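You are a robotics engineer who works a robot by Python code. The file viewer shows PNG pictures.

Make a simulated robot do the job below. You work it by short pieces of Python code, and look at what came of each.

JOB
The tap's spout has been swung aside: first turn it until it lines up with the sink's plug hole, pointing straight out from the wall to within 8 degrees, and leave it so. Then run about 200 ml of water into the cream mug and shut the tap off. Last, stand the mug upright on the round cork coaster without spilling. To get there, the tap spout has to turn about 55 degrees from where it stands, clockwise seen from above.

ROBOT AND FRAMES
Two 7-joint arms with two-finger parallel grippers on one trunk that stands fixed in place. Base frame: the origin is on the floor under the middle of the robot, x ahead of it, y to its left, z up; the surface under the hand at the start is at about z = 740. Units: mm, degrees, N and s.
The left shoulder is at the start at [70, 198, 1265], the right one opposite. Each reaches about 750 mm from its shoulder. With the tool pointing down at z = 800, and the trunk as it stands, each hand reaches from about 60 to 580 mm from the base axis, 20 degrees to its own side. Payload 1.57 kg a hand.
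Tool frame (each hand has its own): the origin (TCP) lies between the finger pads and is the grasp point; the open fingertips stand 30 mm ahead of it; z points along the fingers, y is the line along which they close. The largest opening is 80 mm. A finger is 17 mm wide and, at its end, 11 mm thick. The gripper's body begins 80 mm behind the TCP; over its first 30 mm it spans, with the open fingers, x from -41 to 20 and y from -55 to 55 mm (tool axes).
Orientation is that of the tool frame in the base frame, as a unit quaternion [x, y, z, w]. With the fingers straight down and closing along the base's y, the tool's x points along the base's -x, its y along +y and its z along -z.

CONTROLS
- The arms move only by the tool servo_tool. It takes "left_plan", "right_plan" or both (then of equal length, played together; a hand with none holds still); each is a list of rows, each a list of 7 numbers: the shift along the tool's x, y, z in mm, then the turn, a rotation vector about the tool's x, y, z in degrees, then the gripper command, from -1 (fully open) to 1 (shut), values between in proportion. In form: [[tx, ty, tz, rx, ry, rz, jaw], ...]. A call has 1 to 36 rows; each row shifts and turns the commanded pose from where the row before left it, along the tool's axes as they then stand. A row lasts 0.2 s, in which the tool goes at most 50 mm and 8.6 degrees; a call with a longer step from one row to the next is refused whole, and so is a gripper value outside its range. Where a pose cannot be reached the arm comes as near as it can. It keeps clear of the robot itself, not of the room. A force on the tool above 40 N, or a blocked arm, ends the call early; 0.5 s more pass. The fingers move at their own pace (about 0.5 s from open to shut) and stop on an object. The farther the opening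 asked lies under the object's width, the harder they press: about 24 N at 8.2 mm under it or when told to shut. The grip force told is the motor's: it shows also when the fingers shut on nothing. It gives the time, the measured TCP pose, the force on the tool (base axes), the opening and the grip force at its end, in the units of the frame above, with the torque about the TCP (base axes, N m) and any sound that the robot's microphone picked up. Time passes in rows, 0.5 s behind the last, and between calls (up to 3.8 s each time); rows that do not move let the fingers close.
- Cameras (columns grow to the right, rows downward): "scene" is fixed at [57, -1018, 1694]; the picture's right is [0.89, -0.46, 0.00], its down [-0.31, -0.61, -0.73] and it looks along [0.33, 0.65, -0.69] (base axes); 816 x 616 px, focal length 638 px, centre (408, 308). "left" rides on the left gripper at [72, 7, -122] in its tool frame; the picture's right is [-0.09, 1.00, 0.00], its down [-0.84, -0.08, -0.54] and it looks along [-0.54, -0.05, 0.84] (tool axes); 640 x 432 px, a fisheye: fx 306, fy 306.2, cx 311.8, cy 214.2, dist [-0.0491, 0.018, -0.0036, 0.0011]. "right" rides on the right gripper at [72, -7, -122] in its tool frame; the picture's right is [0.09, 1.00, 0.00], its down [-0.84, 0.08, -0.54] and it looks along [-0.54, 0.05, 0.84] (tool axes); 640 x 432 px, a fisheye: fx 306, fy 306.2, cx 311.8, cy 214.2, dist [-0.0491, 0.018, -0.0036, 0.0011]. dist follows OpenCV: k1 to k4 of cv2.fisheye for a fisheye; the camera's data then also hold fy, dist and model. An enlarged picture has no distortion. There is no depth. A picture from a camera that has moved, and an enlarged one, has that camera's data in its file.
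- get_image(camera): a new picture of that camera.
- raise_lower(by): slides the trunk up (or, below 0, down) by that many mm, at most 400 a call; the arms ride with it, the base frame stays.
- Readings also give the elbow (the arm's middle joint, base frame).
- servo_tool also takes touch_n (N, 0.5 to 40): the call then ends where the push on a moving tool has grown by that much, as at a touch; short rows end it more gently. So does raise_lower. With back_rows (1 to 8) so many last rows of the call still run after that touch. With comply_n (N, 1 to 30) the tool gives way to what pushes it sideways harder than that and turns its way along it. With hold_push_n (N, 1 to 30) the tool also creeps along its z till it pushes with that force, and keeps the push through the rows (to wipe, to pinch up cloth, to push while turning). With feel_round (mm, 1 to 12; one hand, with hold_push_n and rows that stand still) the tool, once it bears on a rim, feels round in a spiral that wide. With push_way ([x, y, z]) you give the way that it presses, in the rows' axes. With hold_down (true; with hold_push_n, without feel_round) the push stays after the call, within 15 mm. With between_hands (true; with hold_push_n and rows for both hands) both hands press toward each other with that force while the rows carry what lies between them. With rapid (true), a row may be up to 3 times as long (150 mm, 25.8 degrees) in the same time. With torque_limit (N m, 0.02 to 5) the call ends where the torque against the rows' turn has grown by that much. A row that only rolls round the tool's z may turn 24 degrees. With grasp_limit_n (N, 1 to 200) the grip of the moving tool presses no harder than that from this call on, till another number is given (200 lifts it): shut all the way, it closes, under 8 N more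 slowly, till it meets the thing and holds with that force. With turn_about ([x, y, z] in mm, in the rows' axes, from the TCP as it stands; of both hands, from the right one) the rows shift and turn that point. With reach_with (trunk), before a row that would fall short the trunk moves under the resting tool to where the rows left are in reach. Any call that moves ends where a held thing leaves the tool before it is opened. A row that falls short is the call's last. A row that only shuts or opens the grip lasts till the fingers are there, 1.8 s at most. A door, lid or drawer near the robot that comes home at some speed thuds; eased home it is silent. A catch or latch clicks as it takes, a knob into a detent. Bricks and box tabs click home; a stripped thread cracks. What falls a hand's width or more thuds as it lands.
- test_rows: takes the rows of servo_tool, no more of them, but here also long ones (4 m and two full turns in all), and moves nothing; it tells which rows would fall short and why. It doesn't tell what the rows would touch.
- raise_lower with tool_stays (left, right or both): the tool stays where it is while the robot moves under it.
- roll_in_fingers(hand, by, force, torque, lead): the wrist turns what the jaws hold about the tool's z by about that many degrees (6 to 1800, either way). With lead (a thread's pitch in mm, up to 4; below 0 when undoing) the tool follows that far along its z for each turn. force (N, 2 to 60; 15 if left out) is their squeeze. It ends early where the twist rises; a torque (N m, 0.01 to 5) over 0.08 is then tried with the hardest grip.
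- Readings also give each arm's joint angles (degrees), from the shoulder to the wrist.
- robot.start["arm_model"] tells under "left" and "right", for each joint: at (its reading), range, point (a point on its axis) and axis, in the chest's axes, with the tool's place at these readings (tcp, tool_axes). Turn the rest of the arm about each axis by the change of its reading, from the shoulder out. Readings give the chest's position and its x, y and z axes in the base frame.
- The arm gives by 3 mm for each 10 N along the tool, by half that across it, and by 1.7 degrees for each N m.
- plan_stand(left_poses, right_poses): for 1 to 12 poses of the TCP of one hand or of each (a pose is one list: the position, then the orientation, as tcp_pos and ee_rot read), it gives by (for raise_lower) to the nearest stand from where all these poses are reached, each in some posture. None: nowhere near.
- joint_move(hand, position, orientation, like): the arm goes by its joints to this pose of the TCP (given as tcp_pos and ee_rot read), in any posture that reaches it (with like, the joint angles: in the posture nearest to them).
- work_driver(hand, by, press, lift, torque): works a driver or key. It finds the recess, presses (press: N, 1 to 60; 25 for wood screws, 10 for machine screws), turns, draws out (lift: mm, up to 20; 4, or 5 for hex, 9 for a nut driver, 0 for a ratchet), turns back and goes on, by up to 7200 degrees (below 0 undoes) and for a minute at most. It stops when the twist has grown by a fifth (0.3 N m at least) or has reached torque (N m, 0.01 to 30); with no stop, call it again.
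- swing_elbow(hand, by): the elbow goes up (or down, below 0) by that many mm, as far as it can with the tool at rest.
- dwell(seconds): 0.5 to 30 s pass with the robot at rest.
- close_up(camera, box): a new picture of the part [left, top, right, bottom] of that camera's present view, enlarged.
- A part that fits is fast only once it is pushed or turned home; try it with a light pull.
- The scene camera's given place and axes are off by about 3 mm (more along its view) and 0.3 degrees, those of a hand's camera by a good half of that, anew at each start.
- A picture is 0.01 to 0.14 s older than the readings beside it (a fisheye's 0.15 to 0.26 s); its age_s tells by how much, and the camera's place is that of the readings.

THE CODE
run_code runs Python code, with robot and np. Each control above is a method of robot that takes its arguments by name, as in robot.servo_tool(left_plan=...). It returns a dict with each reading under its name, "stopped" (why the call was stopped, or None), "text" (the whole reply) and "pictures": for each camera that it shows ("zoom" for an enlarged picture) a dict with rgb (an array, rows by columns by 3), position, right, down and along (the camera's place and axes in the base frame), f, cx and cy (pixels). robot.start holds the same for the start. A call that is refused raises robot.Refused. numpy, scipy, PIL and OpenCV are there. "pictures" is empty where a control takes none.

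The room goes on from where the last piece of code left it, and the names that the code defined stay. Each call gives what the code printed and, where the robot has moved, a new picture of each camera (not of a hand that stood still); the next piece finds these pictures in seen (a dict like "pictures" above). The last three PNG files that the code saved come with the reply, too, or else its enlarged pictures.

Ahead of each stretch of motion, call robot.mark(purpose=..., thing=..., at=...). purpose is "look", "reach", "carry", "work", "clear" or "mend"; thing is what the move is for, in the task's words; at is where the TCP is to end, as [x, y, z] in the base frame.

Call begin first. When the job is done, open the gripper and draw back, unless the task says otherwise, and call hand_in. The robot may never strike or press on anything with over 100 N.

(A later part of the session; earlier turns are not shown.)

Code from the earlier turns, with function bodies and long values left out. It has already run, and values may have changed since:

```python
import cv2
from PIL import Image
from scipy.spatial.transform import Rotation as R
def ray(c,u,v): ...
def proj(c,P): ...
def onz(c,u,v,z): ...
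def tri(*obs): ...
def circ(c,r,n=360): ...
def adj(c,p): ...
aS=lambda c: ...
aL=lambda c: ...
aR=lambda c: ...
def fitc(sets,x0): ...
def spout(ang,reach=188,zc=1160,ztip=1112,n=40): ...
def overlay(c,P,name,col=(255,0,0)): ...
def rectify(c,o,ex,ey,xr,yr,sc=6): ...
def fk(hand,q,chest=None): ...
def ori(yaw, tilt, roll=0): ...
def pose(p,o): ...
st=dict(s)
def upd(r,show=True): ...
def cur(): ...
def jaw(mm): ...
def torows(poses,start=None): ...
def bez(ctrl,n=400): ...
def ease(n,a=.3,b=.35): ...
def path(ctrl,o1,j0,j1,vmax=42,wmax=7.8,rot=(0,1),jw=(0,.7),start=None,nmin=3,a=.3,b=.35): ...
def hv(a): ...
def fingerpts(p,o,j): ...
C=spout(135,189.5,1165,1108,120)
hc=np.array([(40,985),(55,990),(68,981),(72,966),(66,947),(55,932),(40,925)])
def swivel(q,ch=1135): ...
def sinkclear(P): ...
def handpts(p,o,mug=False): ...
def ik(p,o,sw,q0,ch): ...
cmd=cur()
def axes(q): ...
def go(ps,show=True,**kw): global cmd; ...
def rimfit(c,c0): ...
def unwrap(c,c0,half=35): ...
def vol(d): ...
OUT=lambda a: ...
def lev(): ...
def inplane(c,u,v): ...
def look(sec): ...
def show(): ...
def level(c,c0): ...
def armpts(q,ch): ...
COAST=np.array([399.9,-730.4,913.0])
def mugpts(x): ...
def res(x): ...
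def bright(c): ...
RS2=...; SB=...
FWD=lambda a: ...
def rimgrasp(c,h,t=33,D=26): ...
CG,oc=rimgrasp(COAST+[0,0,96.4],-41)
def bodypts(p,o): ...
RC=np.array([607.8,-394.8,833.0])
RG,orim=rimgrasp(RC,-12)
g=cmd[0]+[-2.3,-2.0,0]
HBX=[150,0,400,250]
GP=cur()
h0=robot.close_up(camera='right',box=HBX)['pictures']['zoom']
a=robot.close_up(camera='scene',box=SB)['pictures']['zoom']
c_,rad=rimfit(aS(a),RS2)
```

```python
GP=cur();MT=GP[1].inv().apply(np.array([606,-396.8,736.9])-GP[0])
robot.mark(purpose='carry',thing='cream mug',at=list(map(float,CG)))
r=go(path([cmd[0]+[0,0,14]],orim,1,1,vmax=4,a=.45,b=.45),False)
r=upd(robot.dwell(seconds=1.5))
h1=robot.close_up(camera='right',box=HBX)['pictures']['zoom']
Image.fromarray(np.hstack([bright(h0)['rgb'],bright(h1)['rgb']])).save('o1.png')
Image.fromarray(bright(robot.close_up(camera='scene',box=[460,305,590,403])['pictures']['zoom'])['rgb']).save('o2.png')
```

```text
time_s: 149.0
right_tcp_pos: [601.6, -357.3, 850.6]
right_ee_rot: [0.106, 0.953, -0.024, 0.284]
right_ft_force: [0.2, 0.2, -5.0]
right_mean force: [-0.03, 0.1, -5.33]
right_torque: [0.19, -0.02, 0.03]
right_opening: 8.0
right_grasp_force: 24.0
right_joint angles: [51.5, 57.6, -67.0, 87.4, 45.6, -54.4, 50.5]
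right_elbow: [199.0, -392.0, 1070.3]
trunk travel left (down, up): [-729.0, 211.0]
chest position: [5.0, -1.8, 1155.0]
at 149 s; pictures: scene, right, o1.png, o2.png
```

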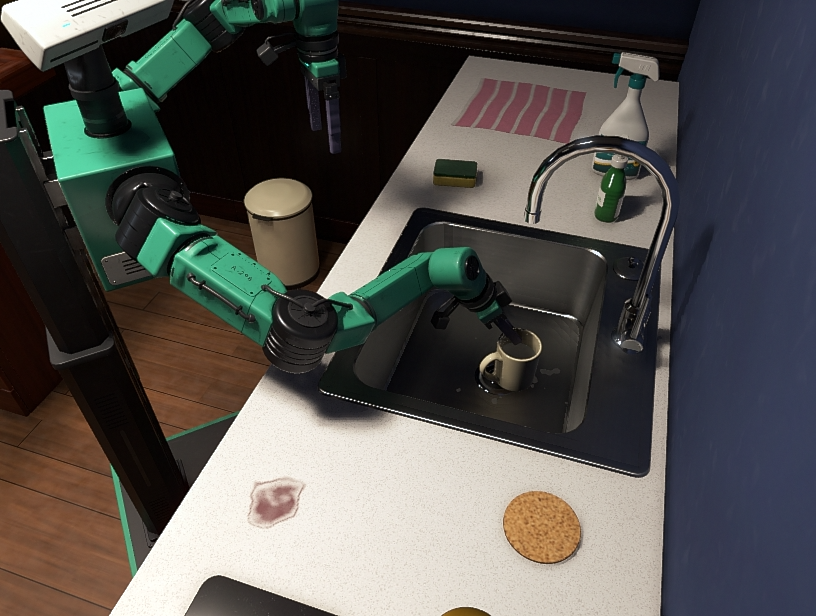

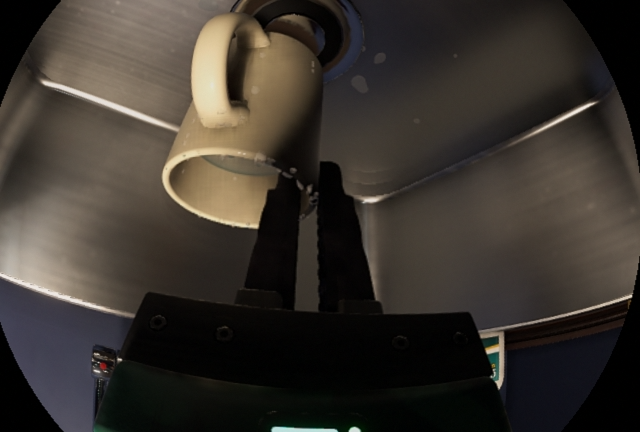

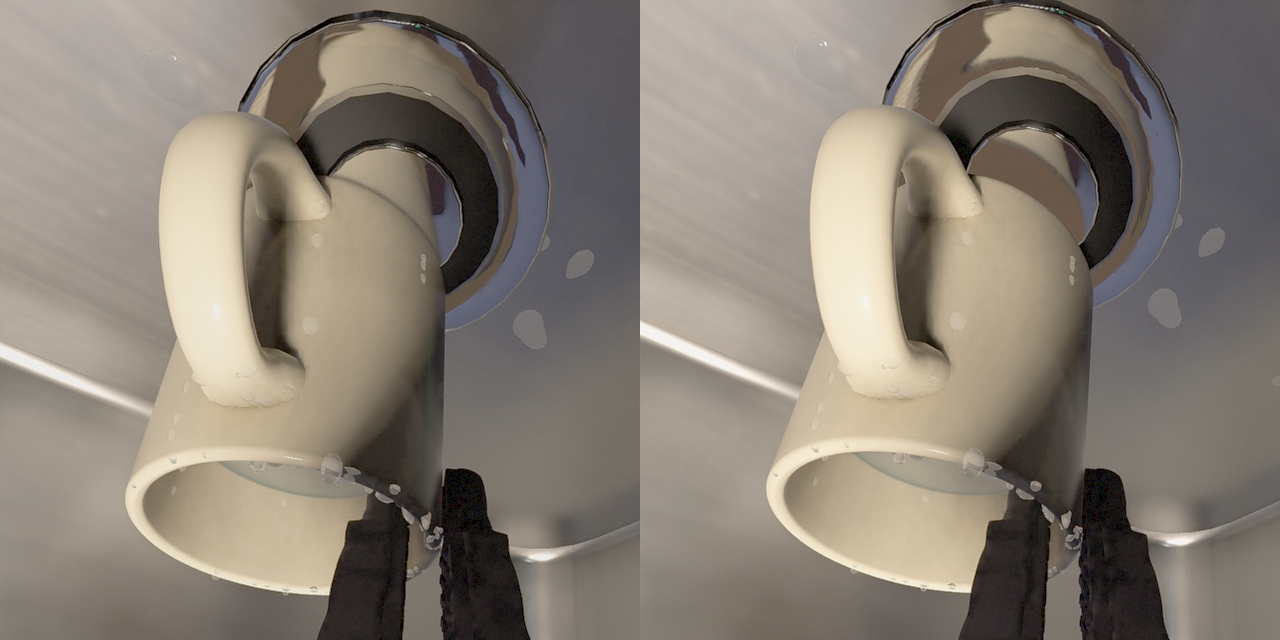

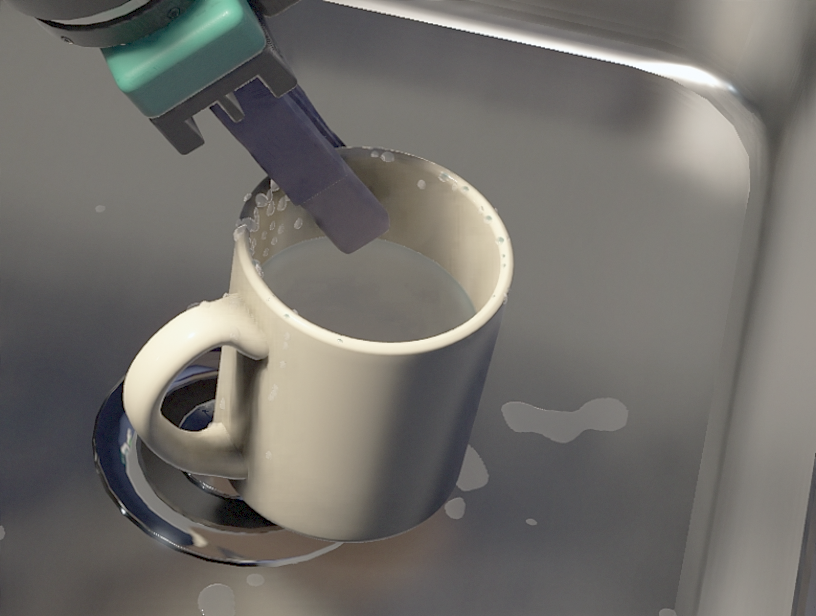

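```python
r=upd(robot.dwell(seconds=2.5),False);print(st['right_mean force'],st['right_opening'],st['right_grasp_force'])
h2=robot.close_up(camera='right',box=HBX)['pictures']['zoom']
def shift(a,b,box):
    g=lambda c:cv2.cvtColor(np.ascontiguousarray(bright(c)['rgb']),cv2.COLOR_RGB2GRAY)
    l,t,r_,bt=box;m=cv2.matchTemplate(g(b)[t-40:bt+40,l-40:r_+40],g(a)[t:bt,l:r_],cv2.TM_CCOEFF_NORMED);return np.array(cv2.minMaxLoc(m)[3])-40
B1=(240,170,340,400);B2=(140,440,300,500)
print('lift',shift(h0,h1,B1),shift(h0,h1,B2),'creep',shift(h1,h2,B1),shift(h1,h2,B2))
creep=max(np.abs(shift(h1,h2,B1)).max(),np.abs(shift(h1,h2,B2)).max())
oc=R.from_euler('z',-29,degrees=True)*orim;CG=COAST-(R.from_euler('z',-29,degrees=True)*GP[1]).apply(MT)
oc2=R.from_rotvec(-np.radians(2)*hv(-41))*oc;print(CG)
p=cmd[0]
ps=path([p+[-20,-10,110],[530,-420,1075],[465,-560,1075],CG+[5,20,70],CG+[0,0,14]],oc2,1,1,vmax=19.5,rot=(.15,.92),start=cmd,a=.25,b=.35)
t=robot.test_rows(right_plan=torows(ps,cmd))['text'];print(len(ps),t)
def mugcloud(p,o):
    b=p+o.apply(MT);hd=(o*orim.inv()).apply(hv(175))
    return np.vstack([circ(b,40,16),circ(b+[0,0,97],40,16)]+[b+(rr+6)*hd+[0,0,z-912] for rr,z in hc])
c1=np.round([sinkclear(np.vstack([handpts(q[0],q[1]),mugcloud(q[0],q[1])])) for q in ps])
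c2=np.round([np.min(np.linalg.norm(np.vstack([bodypts(q[0],q[1]),mugcloud(q[0],q[1])])[:,None]-C[None],axis=2))-12 for q in ps])
c5=np.round([np.min(np.linalg.norm(q[0]-210*q[1].apply([0,0,1])-C,axis=1))-12 for q in ps]);print(c1,c2,c5,sep='\n')
print(max(np.linalg.norm(q[0]-210*q[1].apply([0,0,1])-[70,-198,1155]) for q in ps))
if creep<=2 and t.startswith('every') and len(ps)<=36 and c1[:-7].min()>22 and c2.min()>25 and c5.min()>110:
    robot.mark(purpose='carry',thing='cream mug',at=list(map(float,CG)))
    r=go(ps)
    h3=robot.close_up(camera='right',box=HBX)['pictures']['zoom'];print(shift(h1,h3,B1),shift(h1,h3,B2))
    a=robot.close_up(camera='scene',box=[465,440,645,576])['pictures']['zoom']
    p,o=cur();zt_=p[2]-3.6;c_,rad=rimfit(aS(a),np.r_[COAST[:2],zt_]);print(c_,rad,c_[:2]-COAST[:2])
    overlay(aS(a),np.vstack([circ(c_,39.9,90),circ(c_-[0,0,93],37,90),circ(COAST,50,90)]),'o1.png');Image.fromarray(h3['rgb']).save('o2.png')
```

```text
[-0.05, -0.07, -5.1] 8.0 23.8
lift [ 8 -5] [-1 -9] creep [0 0] [0 0]
[ 418.   -695.27 1012.9 ]
35 every row is in reach
[69. 69. 70. 72. 76. 81. 81. 82. 82. 81. 80. 79. 77. 78. 63. 50. 40. 38.
 43. 47. 51. 53. 55. 55. 55. 53. 50. 46. 40. 34. 28. 23. 19. 17. 17.]
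[ 69.  67.  64.  61.  56.  51.  46.  41.  35.  30.  26.  23.  16.  22.
  33.  47.  63.  80.  97. 115. 134. 153. 171. 188. 205. 221. 235. 247.
 257. 266. 271. 275. 276. 277. 277.]
[130. 129. 126. 123. 119. 117. 116. 119. 123. 128. 134. 140. 147. 155.
 164. 174. 185. 196. 207. 219. 231. 243. 255. 268. 280. 291. 302. 311.
 320. 327. 332. 335. 337. 338. 338.]
497.27817882764094
at 151 s; pictures: scene, 234_zoom.png
```

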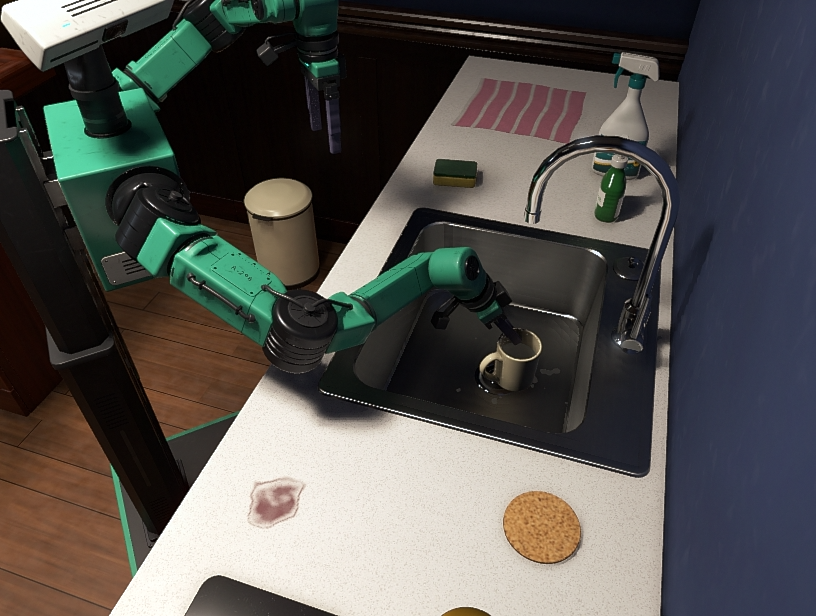

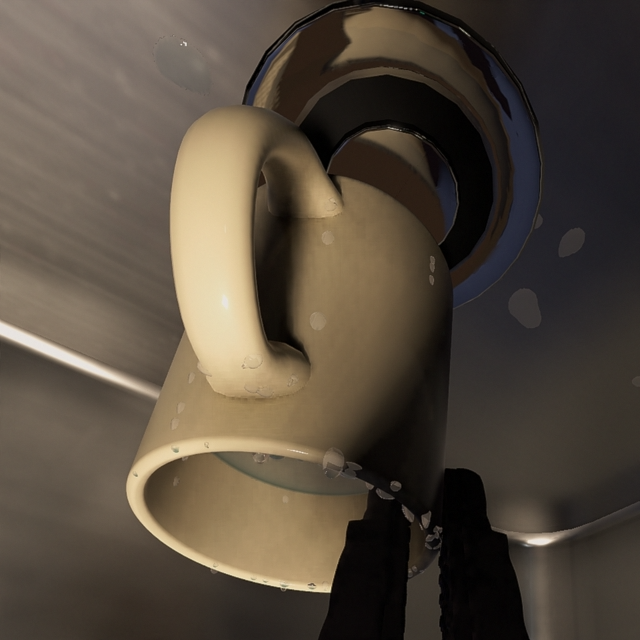

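```python
ps=path([p+[-55,-25,95],[495,-430,1075],[455,-560,1075],CG+[5,20,70],CG+[0,0,14]],oc2,1,1,vmax=20,rot=(.15,.92),start=cmd,a=.25,b=.35)
t=robot.test_rows(right_plan=torows(ps,cmd))['text'];print(len(ps),t)
c1=np.round([sinkclear(np.vstack([handpts(q[0],q[1]),mugcloud(q[0],q[1])])) for q in ps])
c2=np.round([np.min(np.linalg.norm(np.vstack([bodypts(q[0],q[1]),mugcloud(q[0],q[1])])[:,None]-C[None],axis=2))-12 for q in ps])
c5=np.round([np.min(np.linalg.norm(q[0]-210*q[1].apply([0,0,1])-C,axis=1))-12 for q in ps]);print(c1,c2,c5,sep='\n')
if t.startswith('every') and len(ps)<=36 and c1[:-7].min()>22 and c2.min()>35 and c5.min()>110:
    robot.mark(purpose='carry',thing='cream mug',at=list(map(float,CG)))
    r=go(ps)
    h3=robot.close_up(camera='right',box=HBX)['pictures']['zoom'];print(shift(h1,h3,B1),shift(h1,h3,B2))
    a=robot.close_up(camera='scene',box=[465,440,645,576])['pictures']['zoom']
    p,o=cur();zt_=p[2]-3.6;c_,rad=rimfit(aS(a),np.r_[COAST[:2],zt_]);print(c_,rad,c_[:2]-COAST[:2])
    overlay(aS(a),np.vstack([circ(c_,39.9,90),circ(c_-[0,0,93],37,90),circ(COAST,50,90)]),'o1.png');Image.fromarray(h3['rgb']).save('o2.png')
```

```text
34 every row is in reach
[69. 69. 68. 69. 72. 77. 83. 88. 91. 92. 90. 77. 62. 46. 41. 30. 28. 35.
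 42. 47. 51. 53. 55. 55. 53. 51. 47. 41. 35. 29. 23. 19. 17. 17.]
[ 69.  68.  67.  67.  65.  63.  60.  57.  54.  49.  47.  40.  39.  46.
  56.  69.  84.  99. 116. 133. 151. 170. 188. 204. 220. 234. 246. 257.
 265. 271. 275. 276. 277. 277.]
[131. 130. 129. 128. 127. 128. 131. 136. 142. 149. 156. 163. 170. 178.
 187. 196. 206. 216. 227. 237. 248. 259. 271. 282. 293. 303. 311. 320.
 327. 332. 335. 337. 338. 338.]
time_s: 159.1
right_tcp_pos: [414.7, -696.2, 1021.2]
right_ee_rot: [0.337, 0.898, -0.108, 0.261]
right_ft_force: [0.0, 0.0, -5.7]
right_torque: [0.12, -0.09, -0.03]
right_opening: 8.0
right_grasp_force: 23.8
right_joint angles: [54.7, 94.2, -51.9, 75.7, 76.4, -63.8, 26.7]
right_elbow: [83.8, -447.7, 1168.9]
right joints allow a turn about the tool's z of: [140.0, -190.0]
trunk travel left (down, up): [-729.0, 211.0]
chest position: [3.4, -4.3, 1155.1]
pose error [-3.3  -0.93 -5.7 ] [ 0.86 -0.49 -0.45]
[5 6] [0 0]
[ 398.1  -729.07 1017.6 ] 40.04974290022696 [-1.8   1.33]
at 159 s; pictures: scene, right, o1.png, o2.png
```

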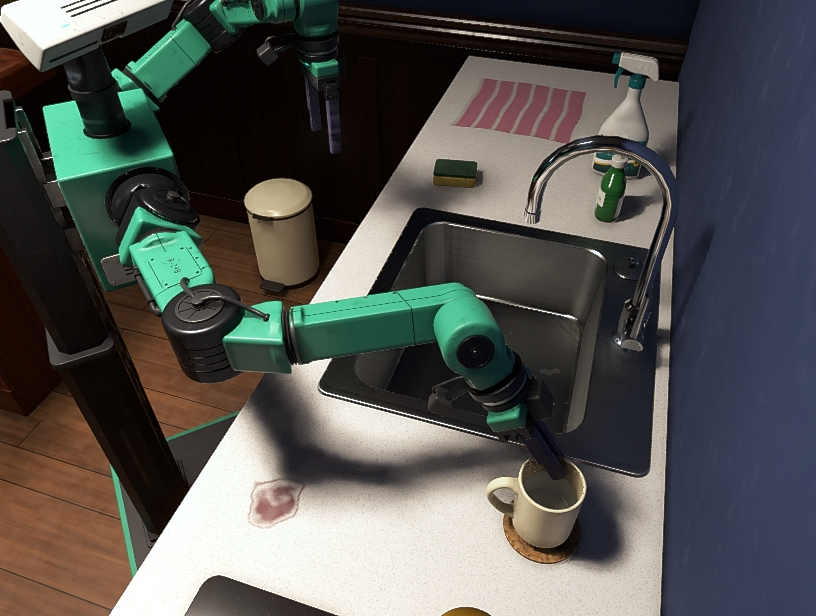

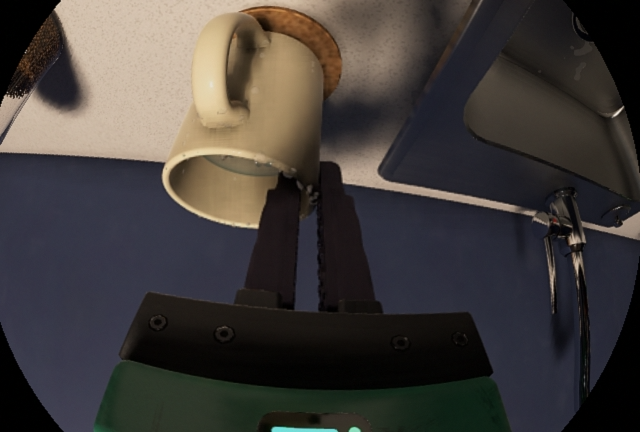

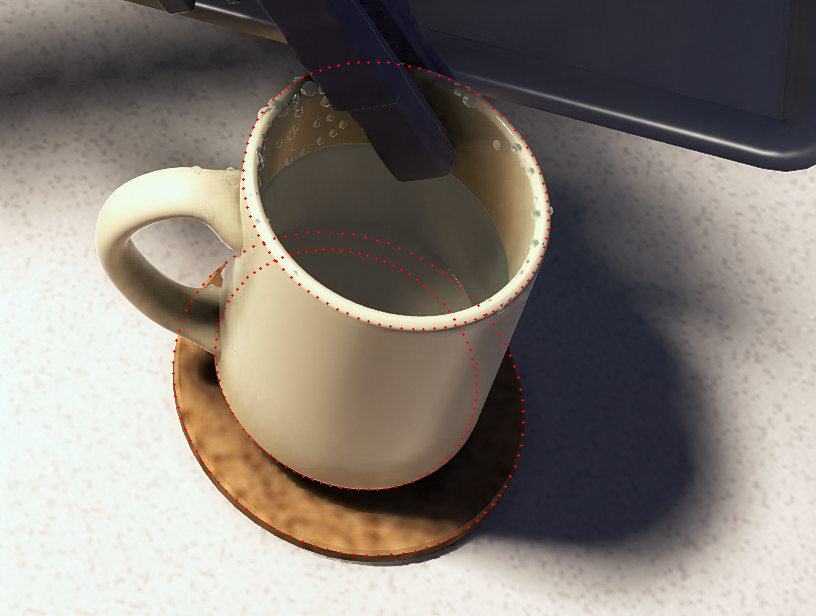

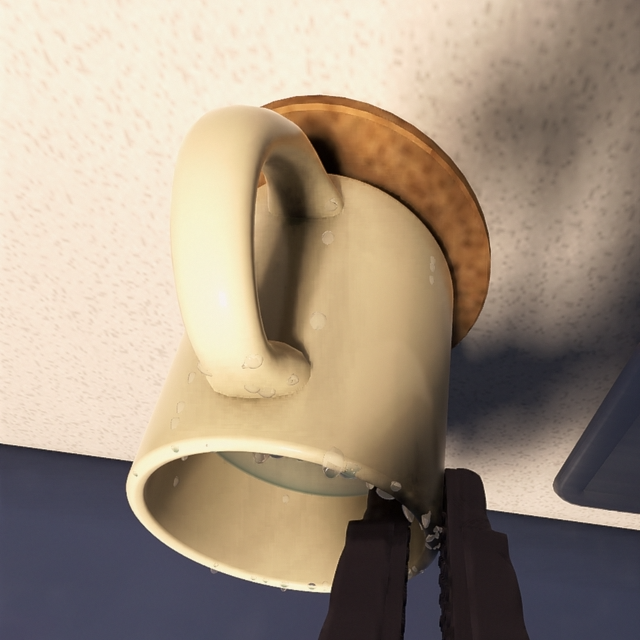

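```python
p=cmd[0]
ds=np.cumsum([1,2,2,1.5,1.2,1,1,1,1,1,1,1,1])
r=go([(p+min(1,d/5)*np.array([1.6,-1.2,0])-[0,0,d],oc2,1) for d in ds],touch_n=4.5)
```

```text
time_s: 161.7
right_tcp_pos: [417.7, -696.4, 1011.8]
right_ee_rot: [0.337, 0.898, -0.109, 0.261]
right_ft_force: [-0.3, 0.1, -3.5]
right_torque: [0.06, -0.05, 0.02]
right_opening: 8.0
right_grasp_force: 24.0
right_joint angles: [54.0, 93.5, -52.4, 75.0, 76.2, -62.6, 26.9]
right_elbow: [87.1, -445.5, 1164.4]
right joints allow a turn about the tool's z of: [140.0, -190.0]
trunk travel left (down, up): [-729.0, 211.0]
chest position: [3.2, -3.8, 1155.1]
stopped in row 10 (right hand): the force on the tool changed by as much as was asked; the commanded pose now lies on the row's line, as far along as the tool got
at 162 s; pictures: scene, right
```

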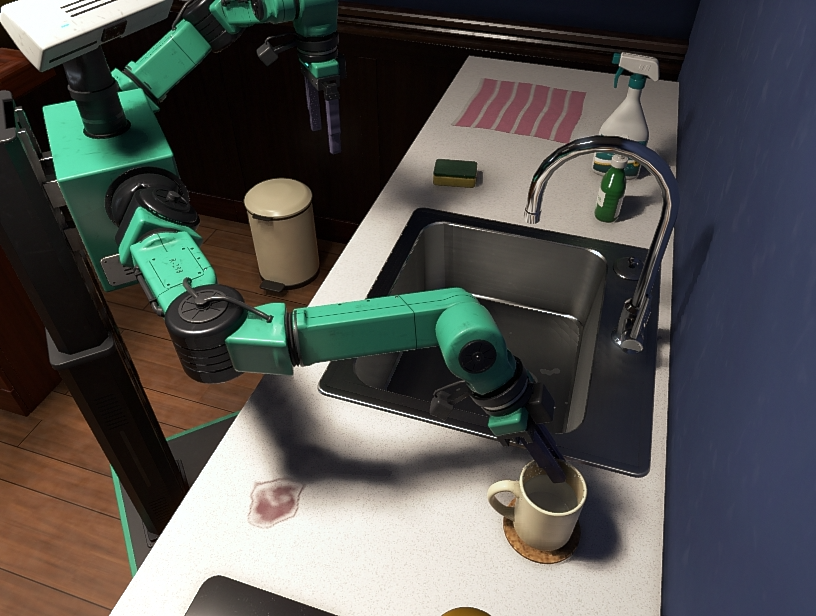

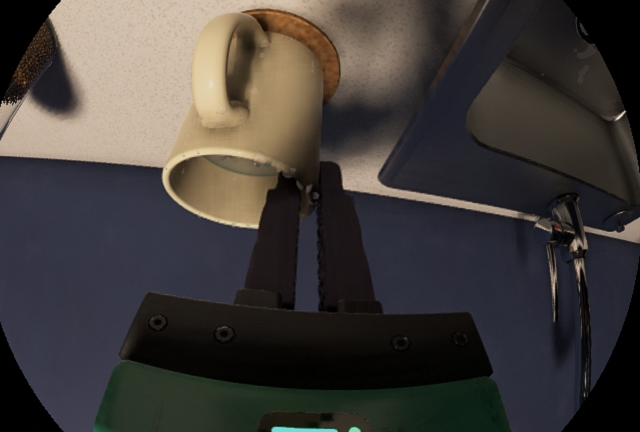

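```python
p,o=cmd;zt=o.apply([0,0,1]);END=p-150*zt+[0,25,15]
robot.mark(purpose='clear',thing='cream mug',at=list(map(float,END)))
r=go([(p-[0,0,.8],o,1),(p-[0,0,.8],o,jaw(30))],False);print(st['right_opening'],st['right_ft_force'])
p,o=cmd
ps=path([p-50*zt+[0,0,45],END],o,jaw(30),-1,vmax=32,jw=(.45,1),start=cmd,a=.45)
t=robot.test_rows(right_plan=torows(ps,cmd))['text'];print(len(ps),t)
if st['right_opening']>26 and t.startswith('every'):
    r=go(ps)
    a=robot.close_up(camera='scene',box=[465,440,645,576])['pictures']['zoom']
    c_,rad=rimfit(aS(a),COAST+[0,0,96]);d,q=level(aS(a),c_);print('rim',c_,rad,'off centre',c_[:2]-COAST[:2],'level',d,q,vol(d))
    overlay(aS(a),circ(COAST,50,90),'o1.png')
    a=robot.close_up(camera='scene',box=[430,120,730,400])['pictures']['zoom'];overlay(aS(a),spout(135,189.5,1165,1110),'o2.png')
    Image.fromarray(robot.close_up(camera='scene',box=[590,280,680,365])['pictures']['zoom']['rgb']).save('o3.png')
```

```text
30.0 [-0.9, 0.0, -0.2]
9 every row is in reach
time_s: 165.8
right_tcp_pos: [357.8, -616.3, 1154.0]
right_ee_rot: [0.334, 0.898, -0.11, 0.264]
right_ft_force: [0.3, 0.1, -0.5]
right_torque: [0.0, 0.02, 0.03]
right_opening: 78.1
right_grasp_force: 0.0
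right_joint angles: [62.7, 110.1, -41.2, 100.3, 83.1, -84.2, 34.8]
right_elbow: [20.9, -439.0, 1206.0]
right joints allow a turn about the tool's z of: [130.0, -200.0]
trunk travel left (down, up): [-729.0, 211.0]
chest position: [2.1, -2.4, 1155.2]
pose error [-0.61 -0.65  1.2 ] [-0.31 -0.23  0.32]
rim [ 400.6  -729.53 1009.  ] 39.968932315956685 off centre [0.7  0.87] level 33.0 0.32268937288321076 193.23200601051957
at 166 s; pictures: scene, right, o1.png, o2.png, o3.png
```

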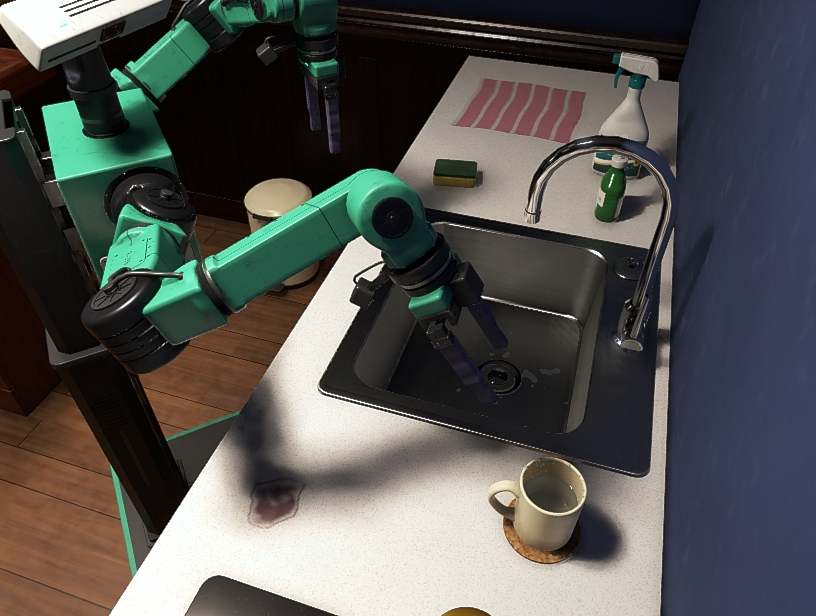

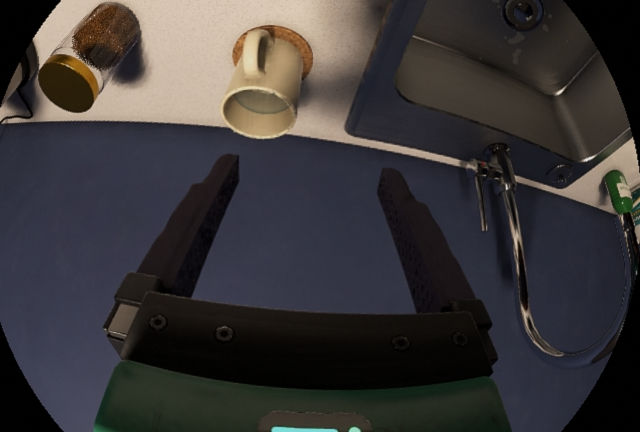

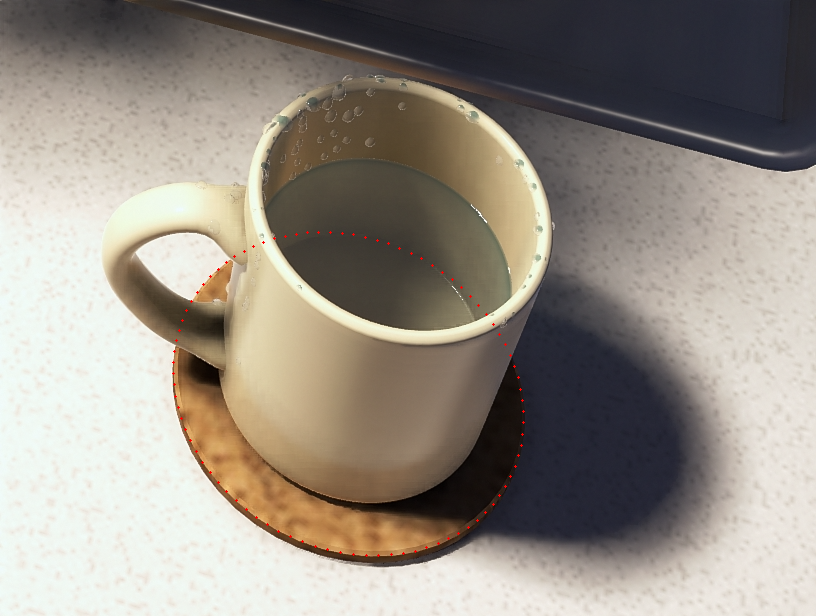

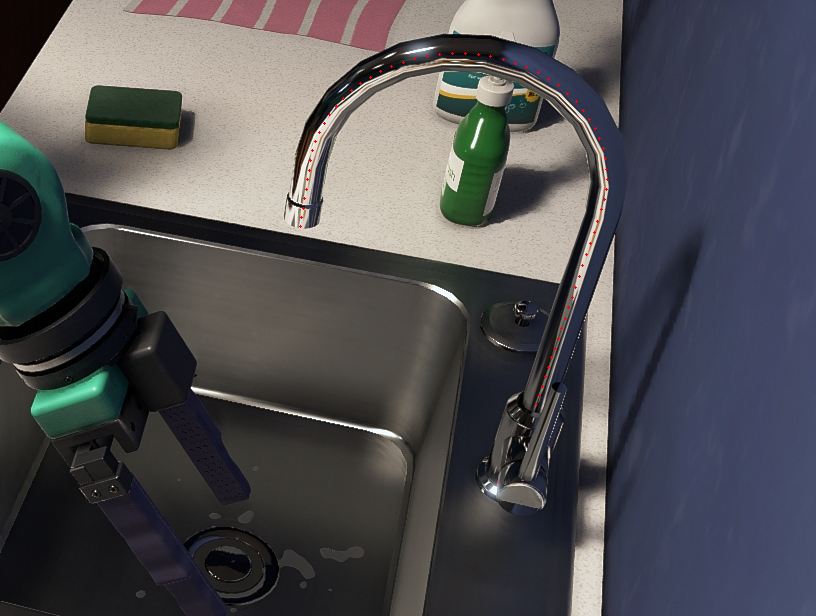

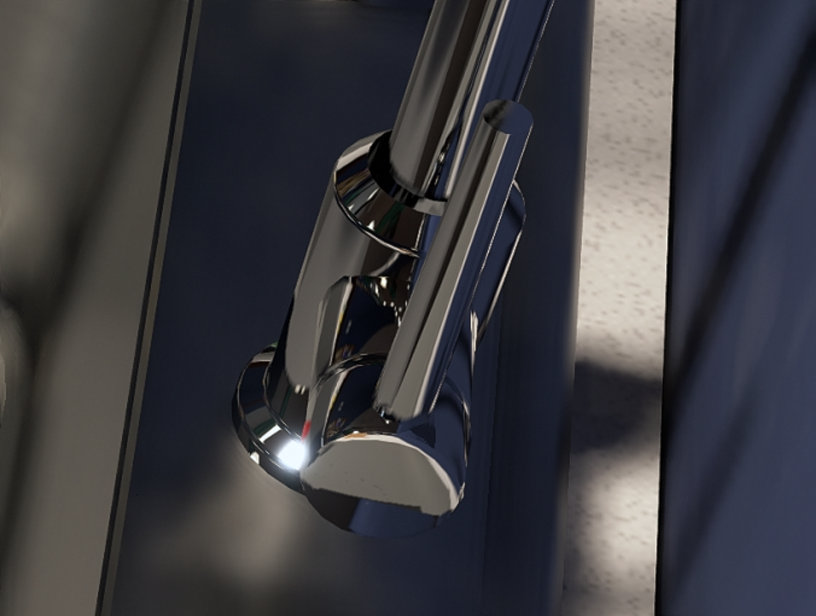

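Request:
hand_in()

```text
Handed in.
```

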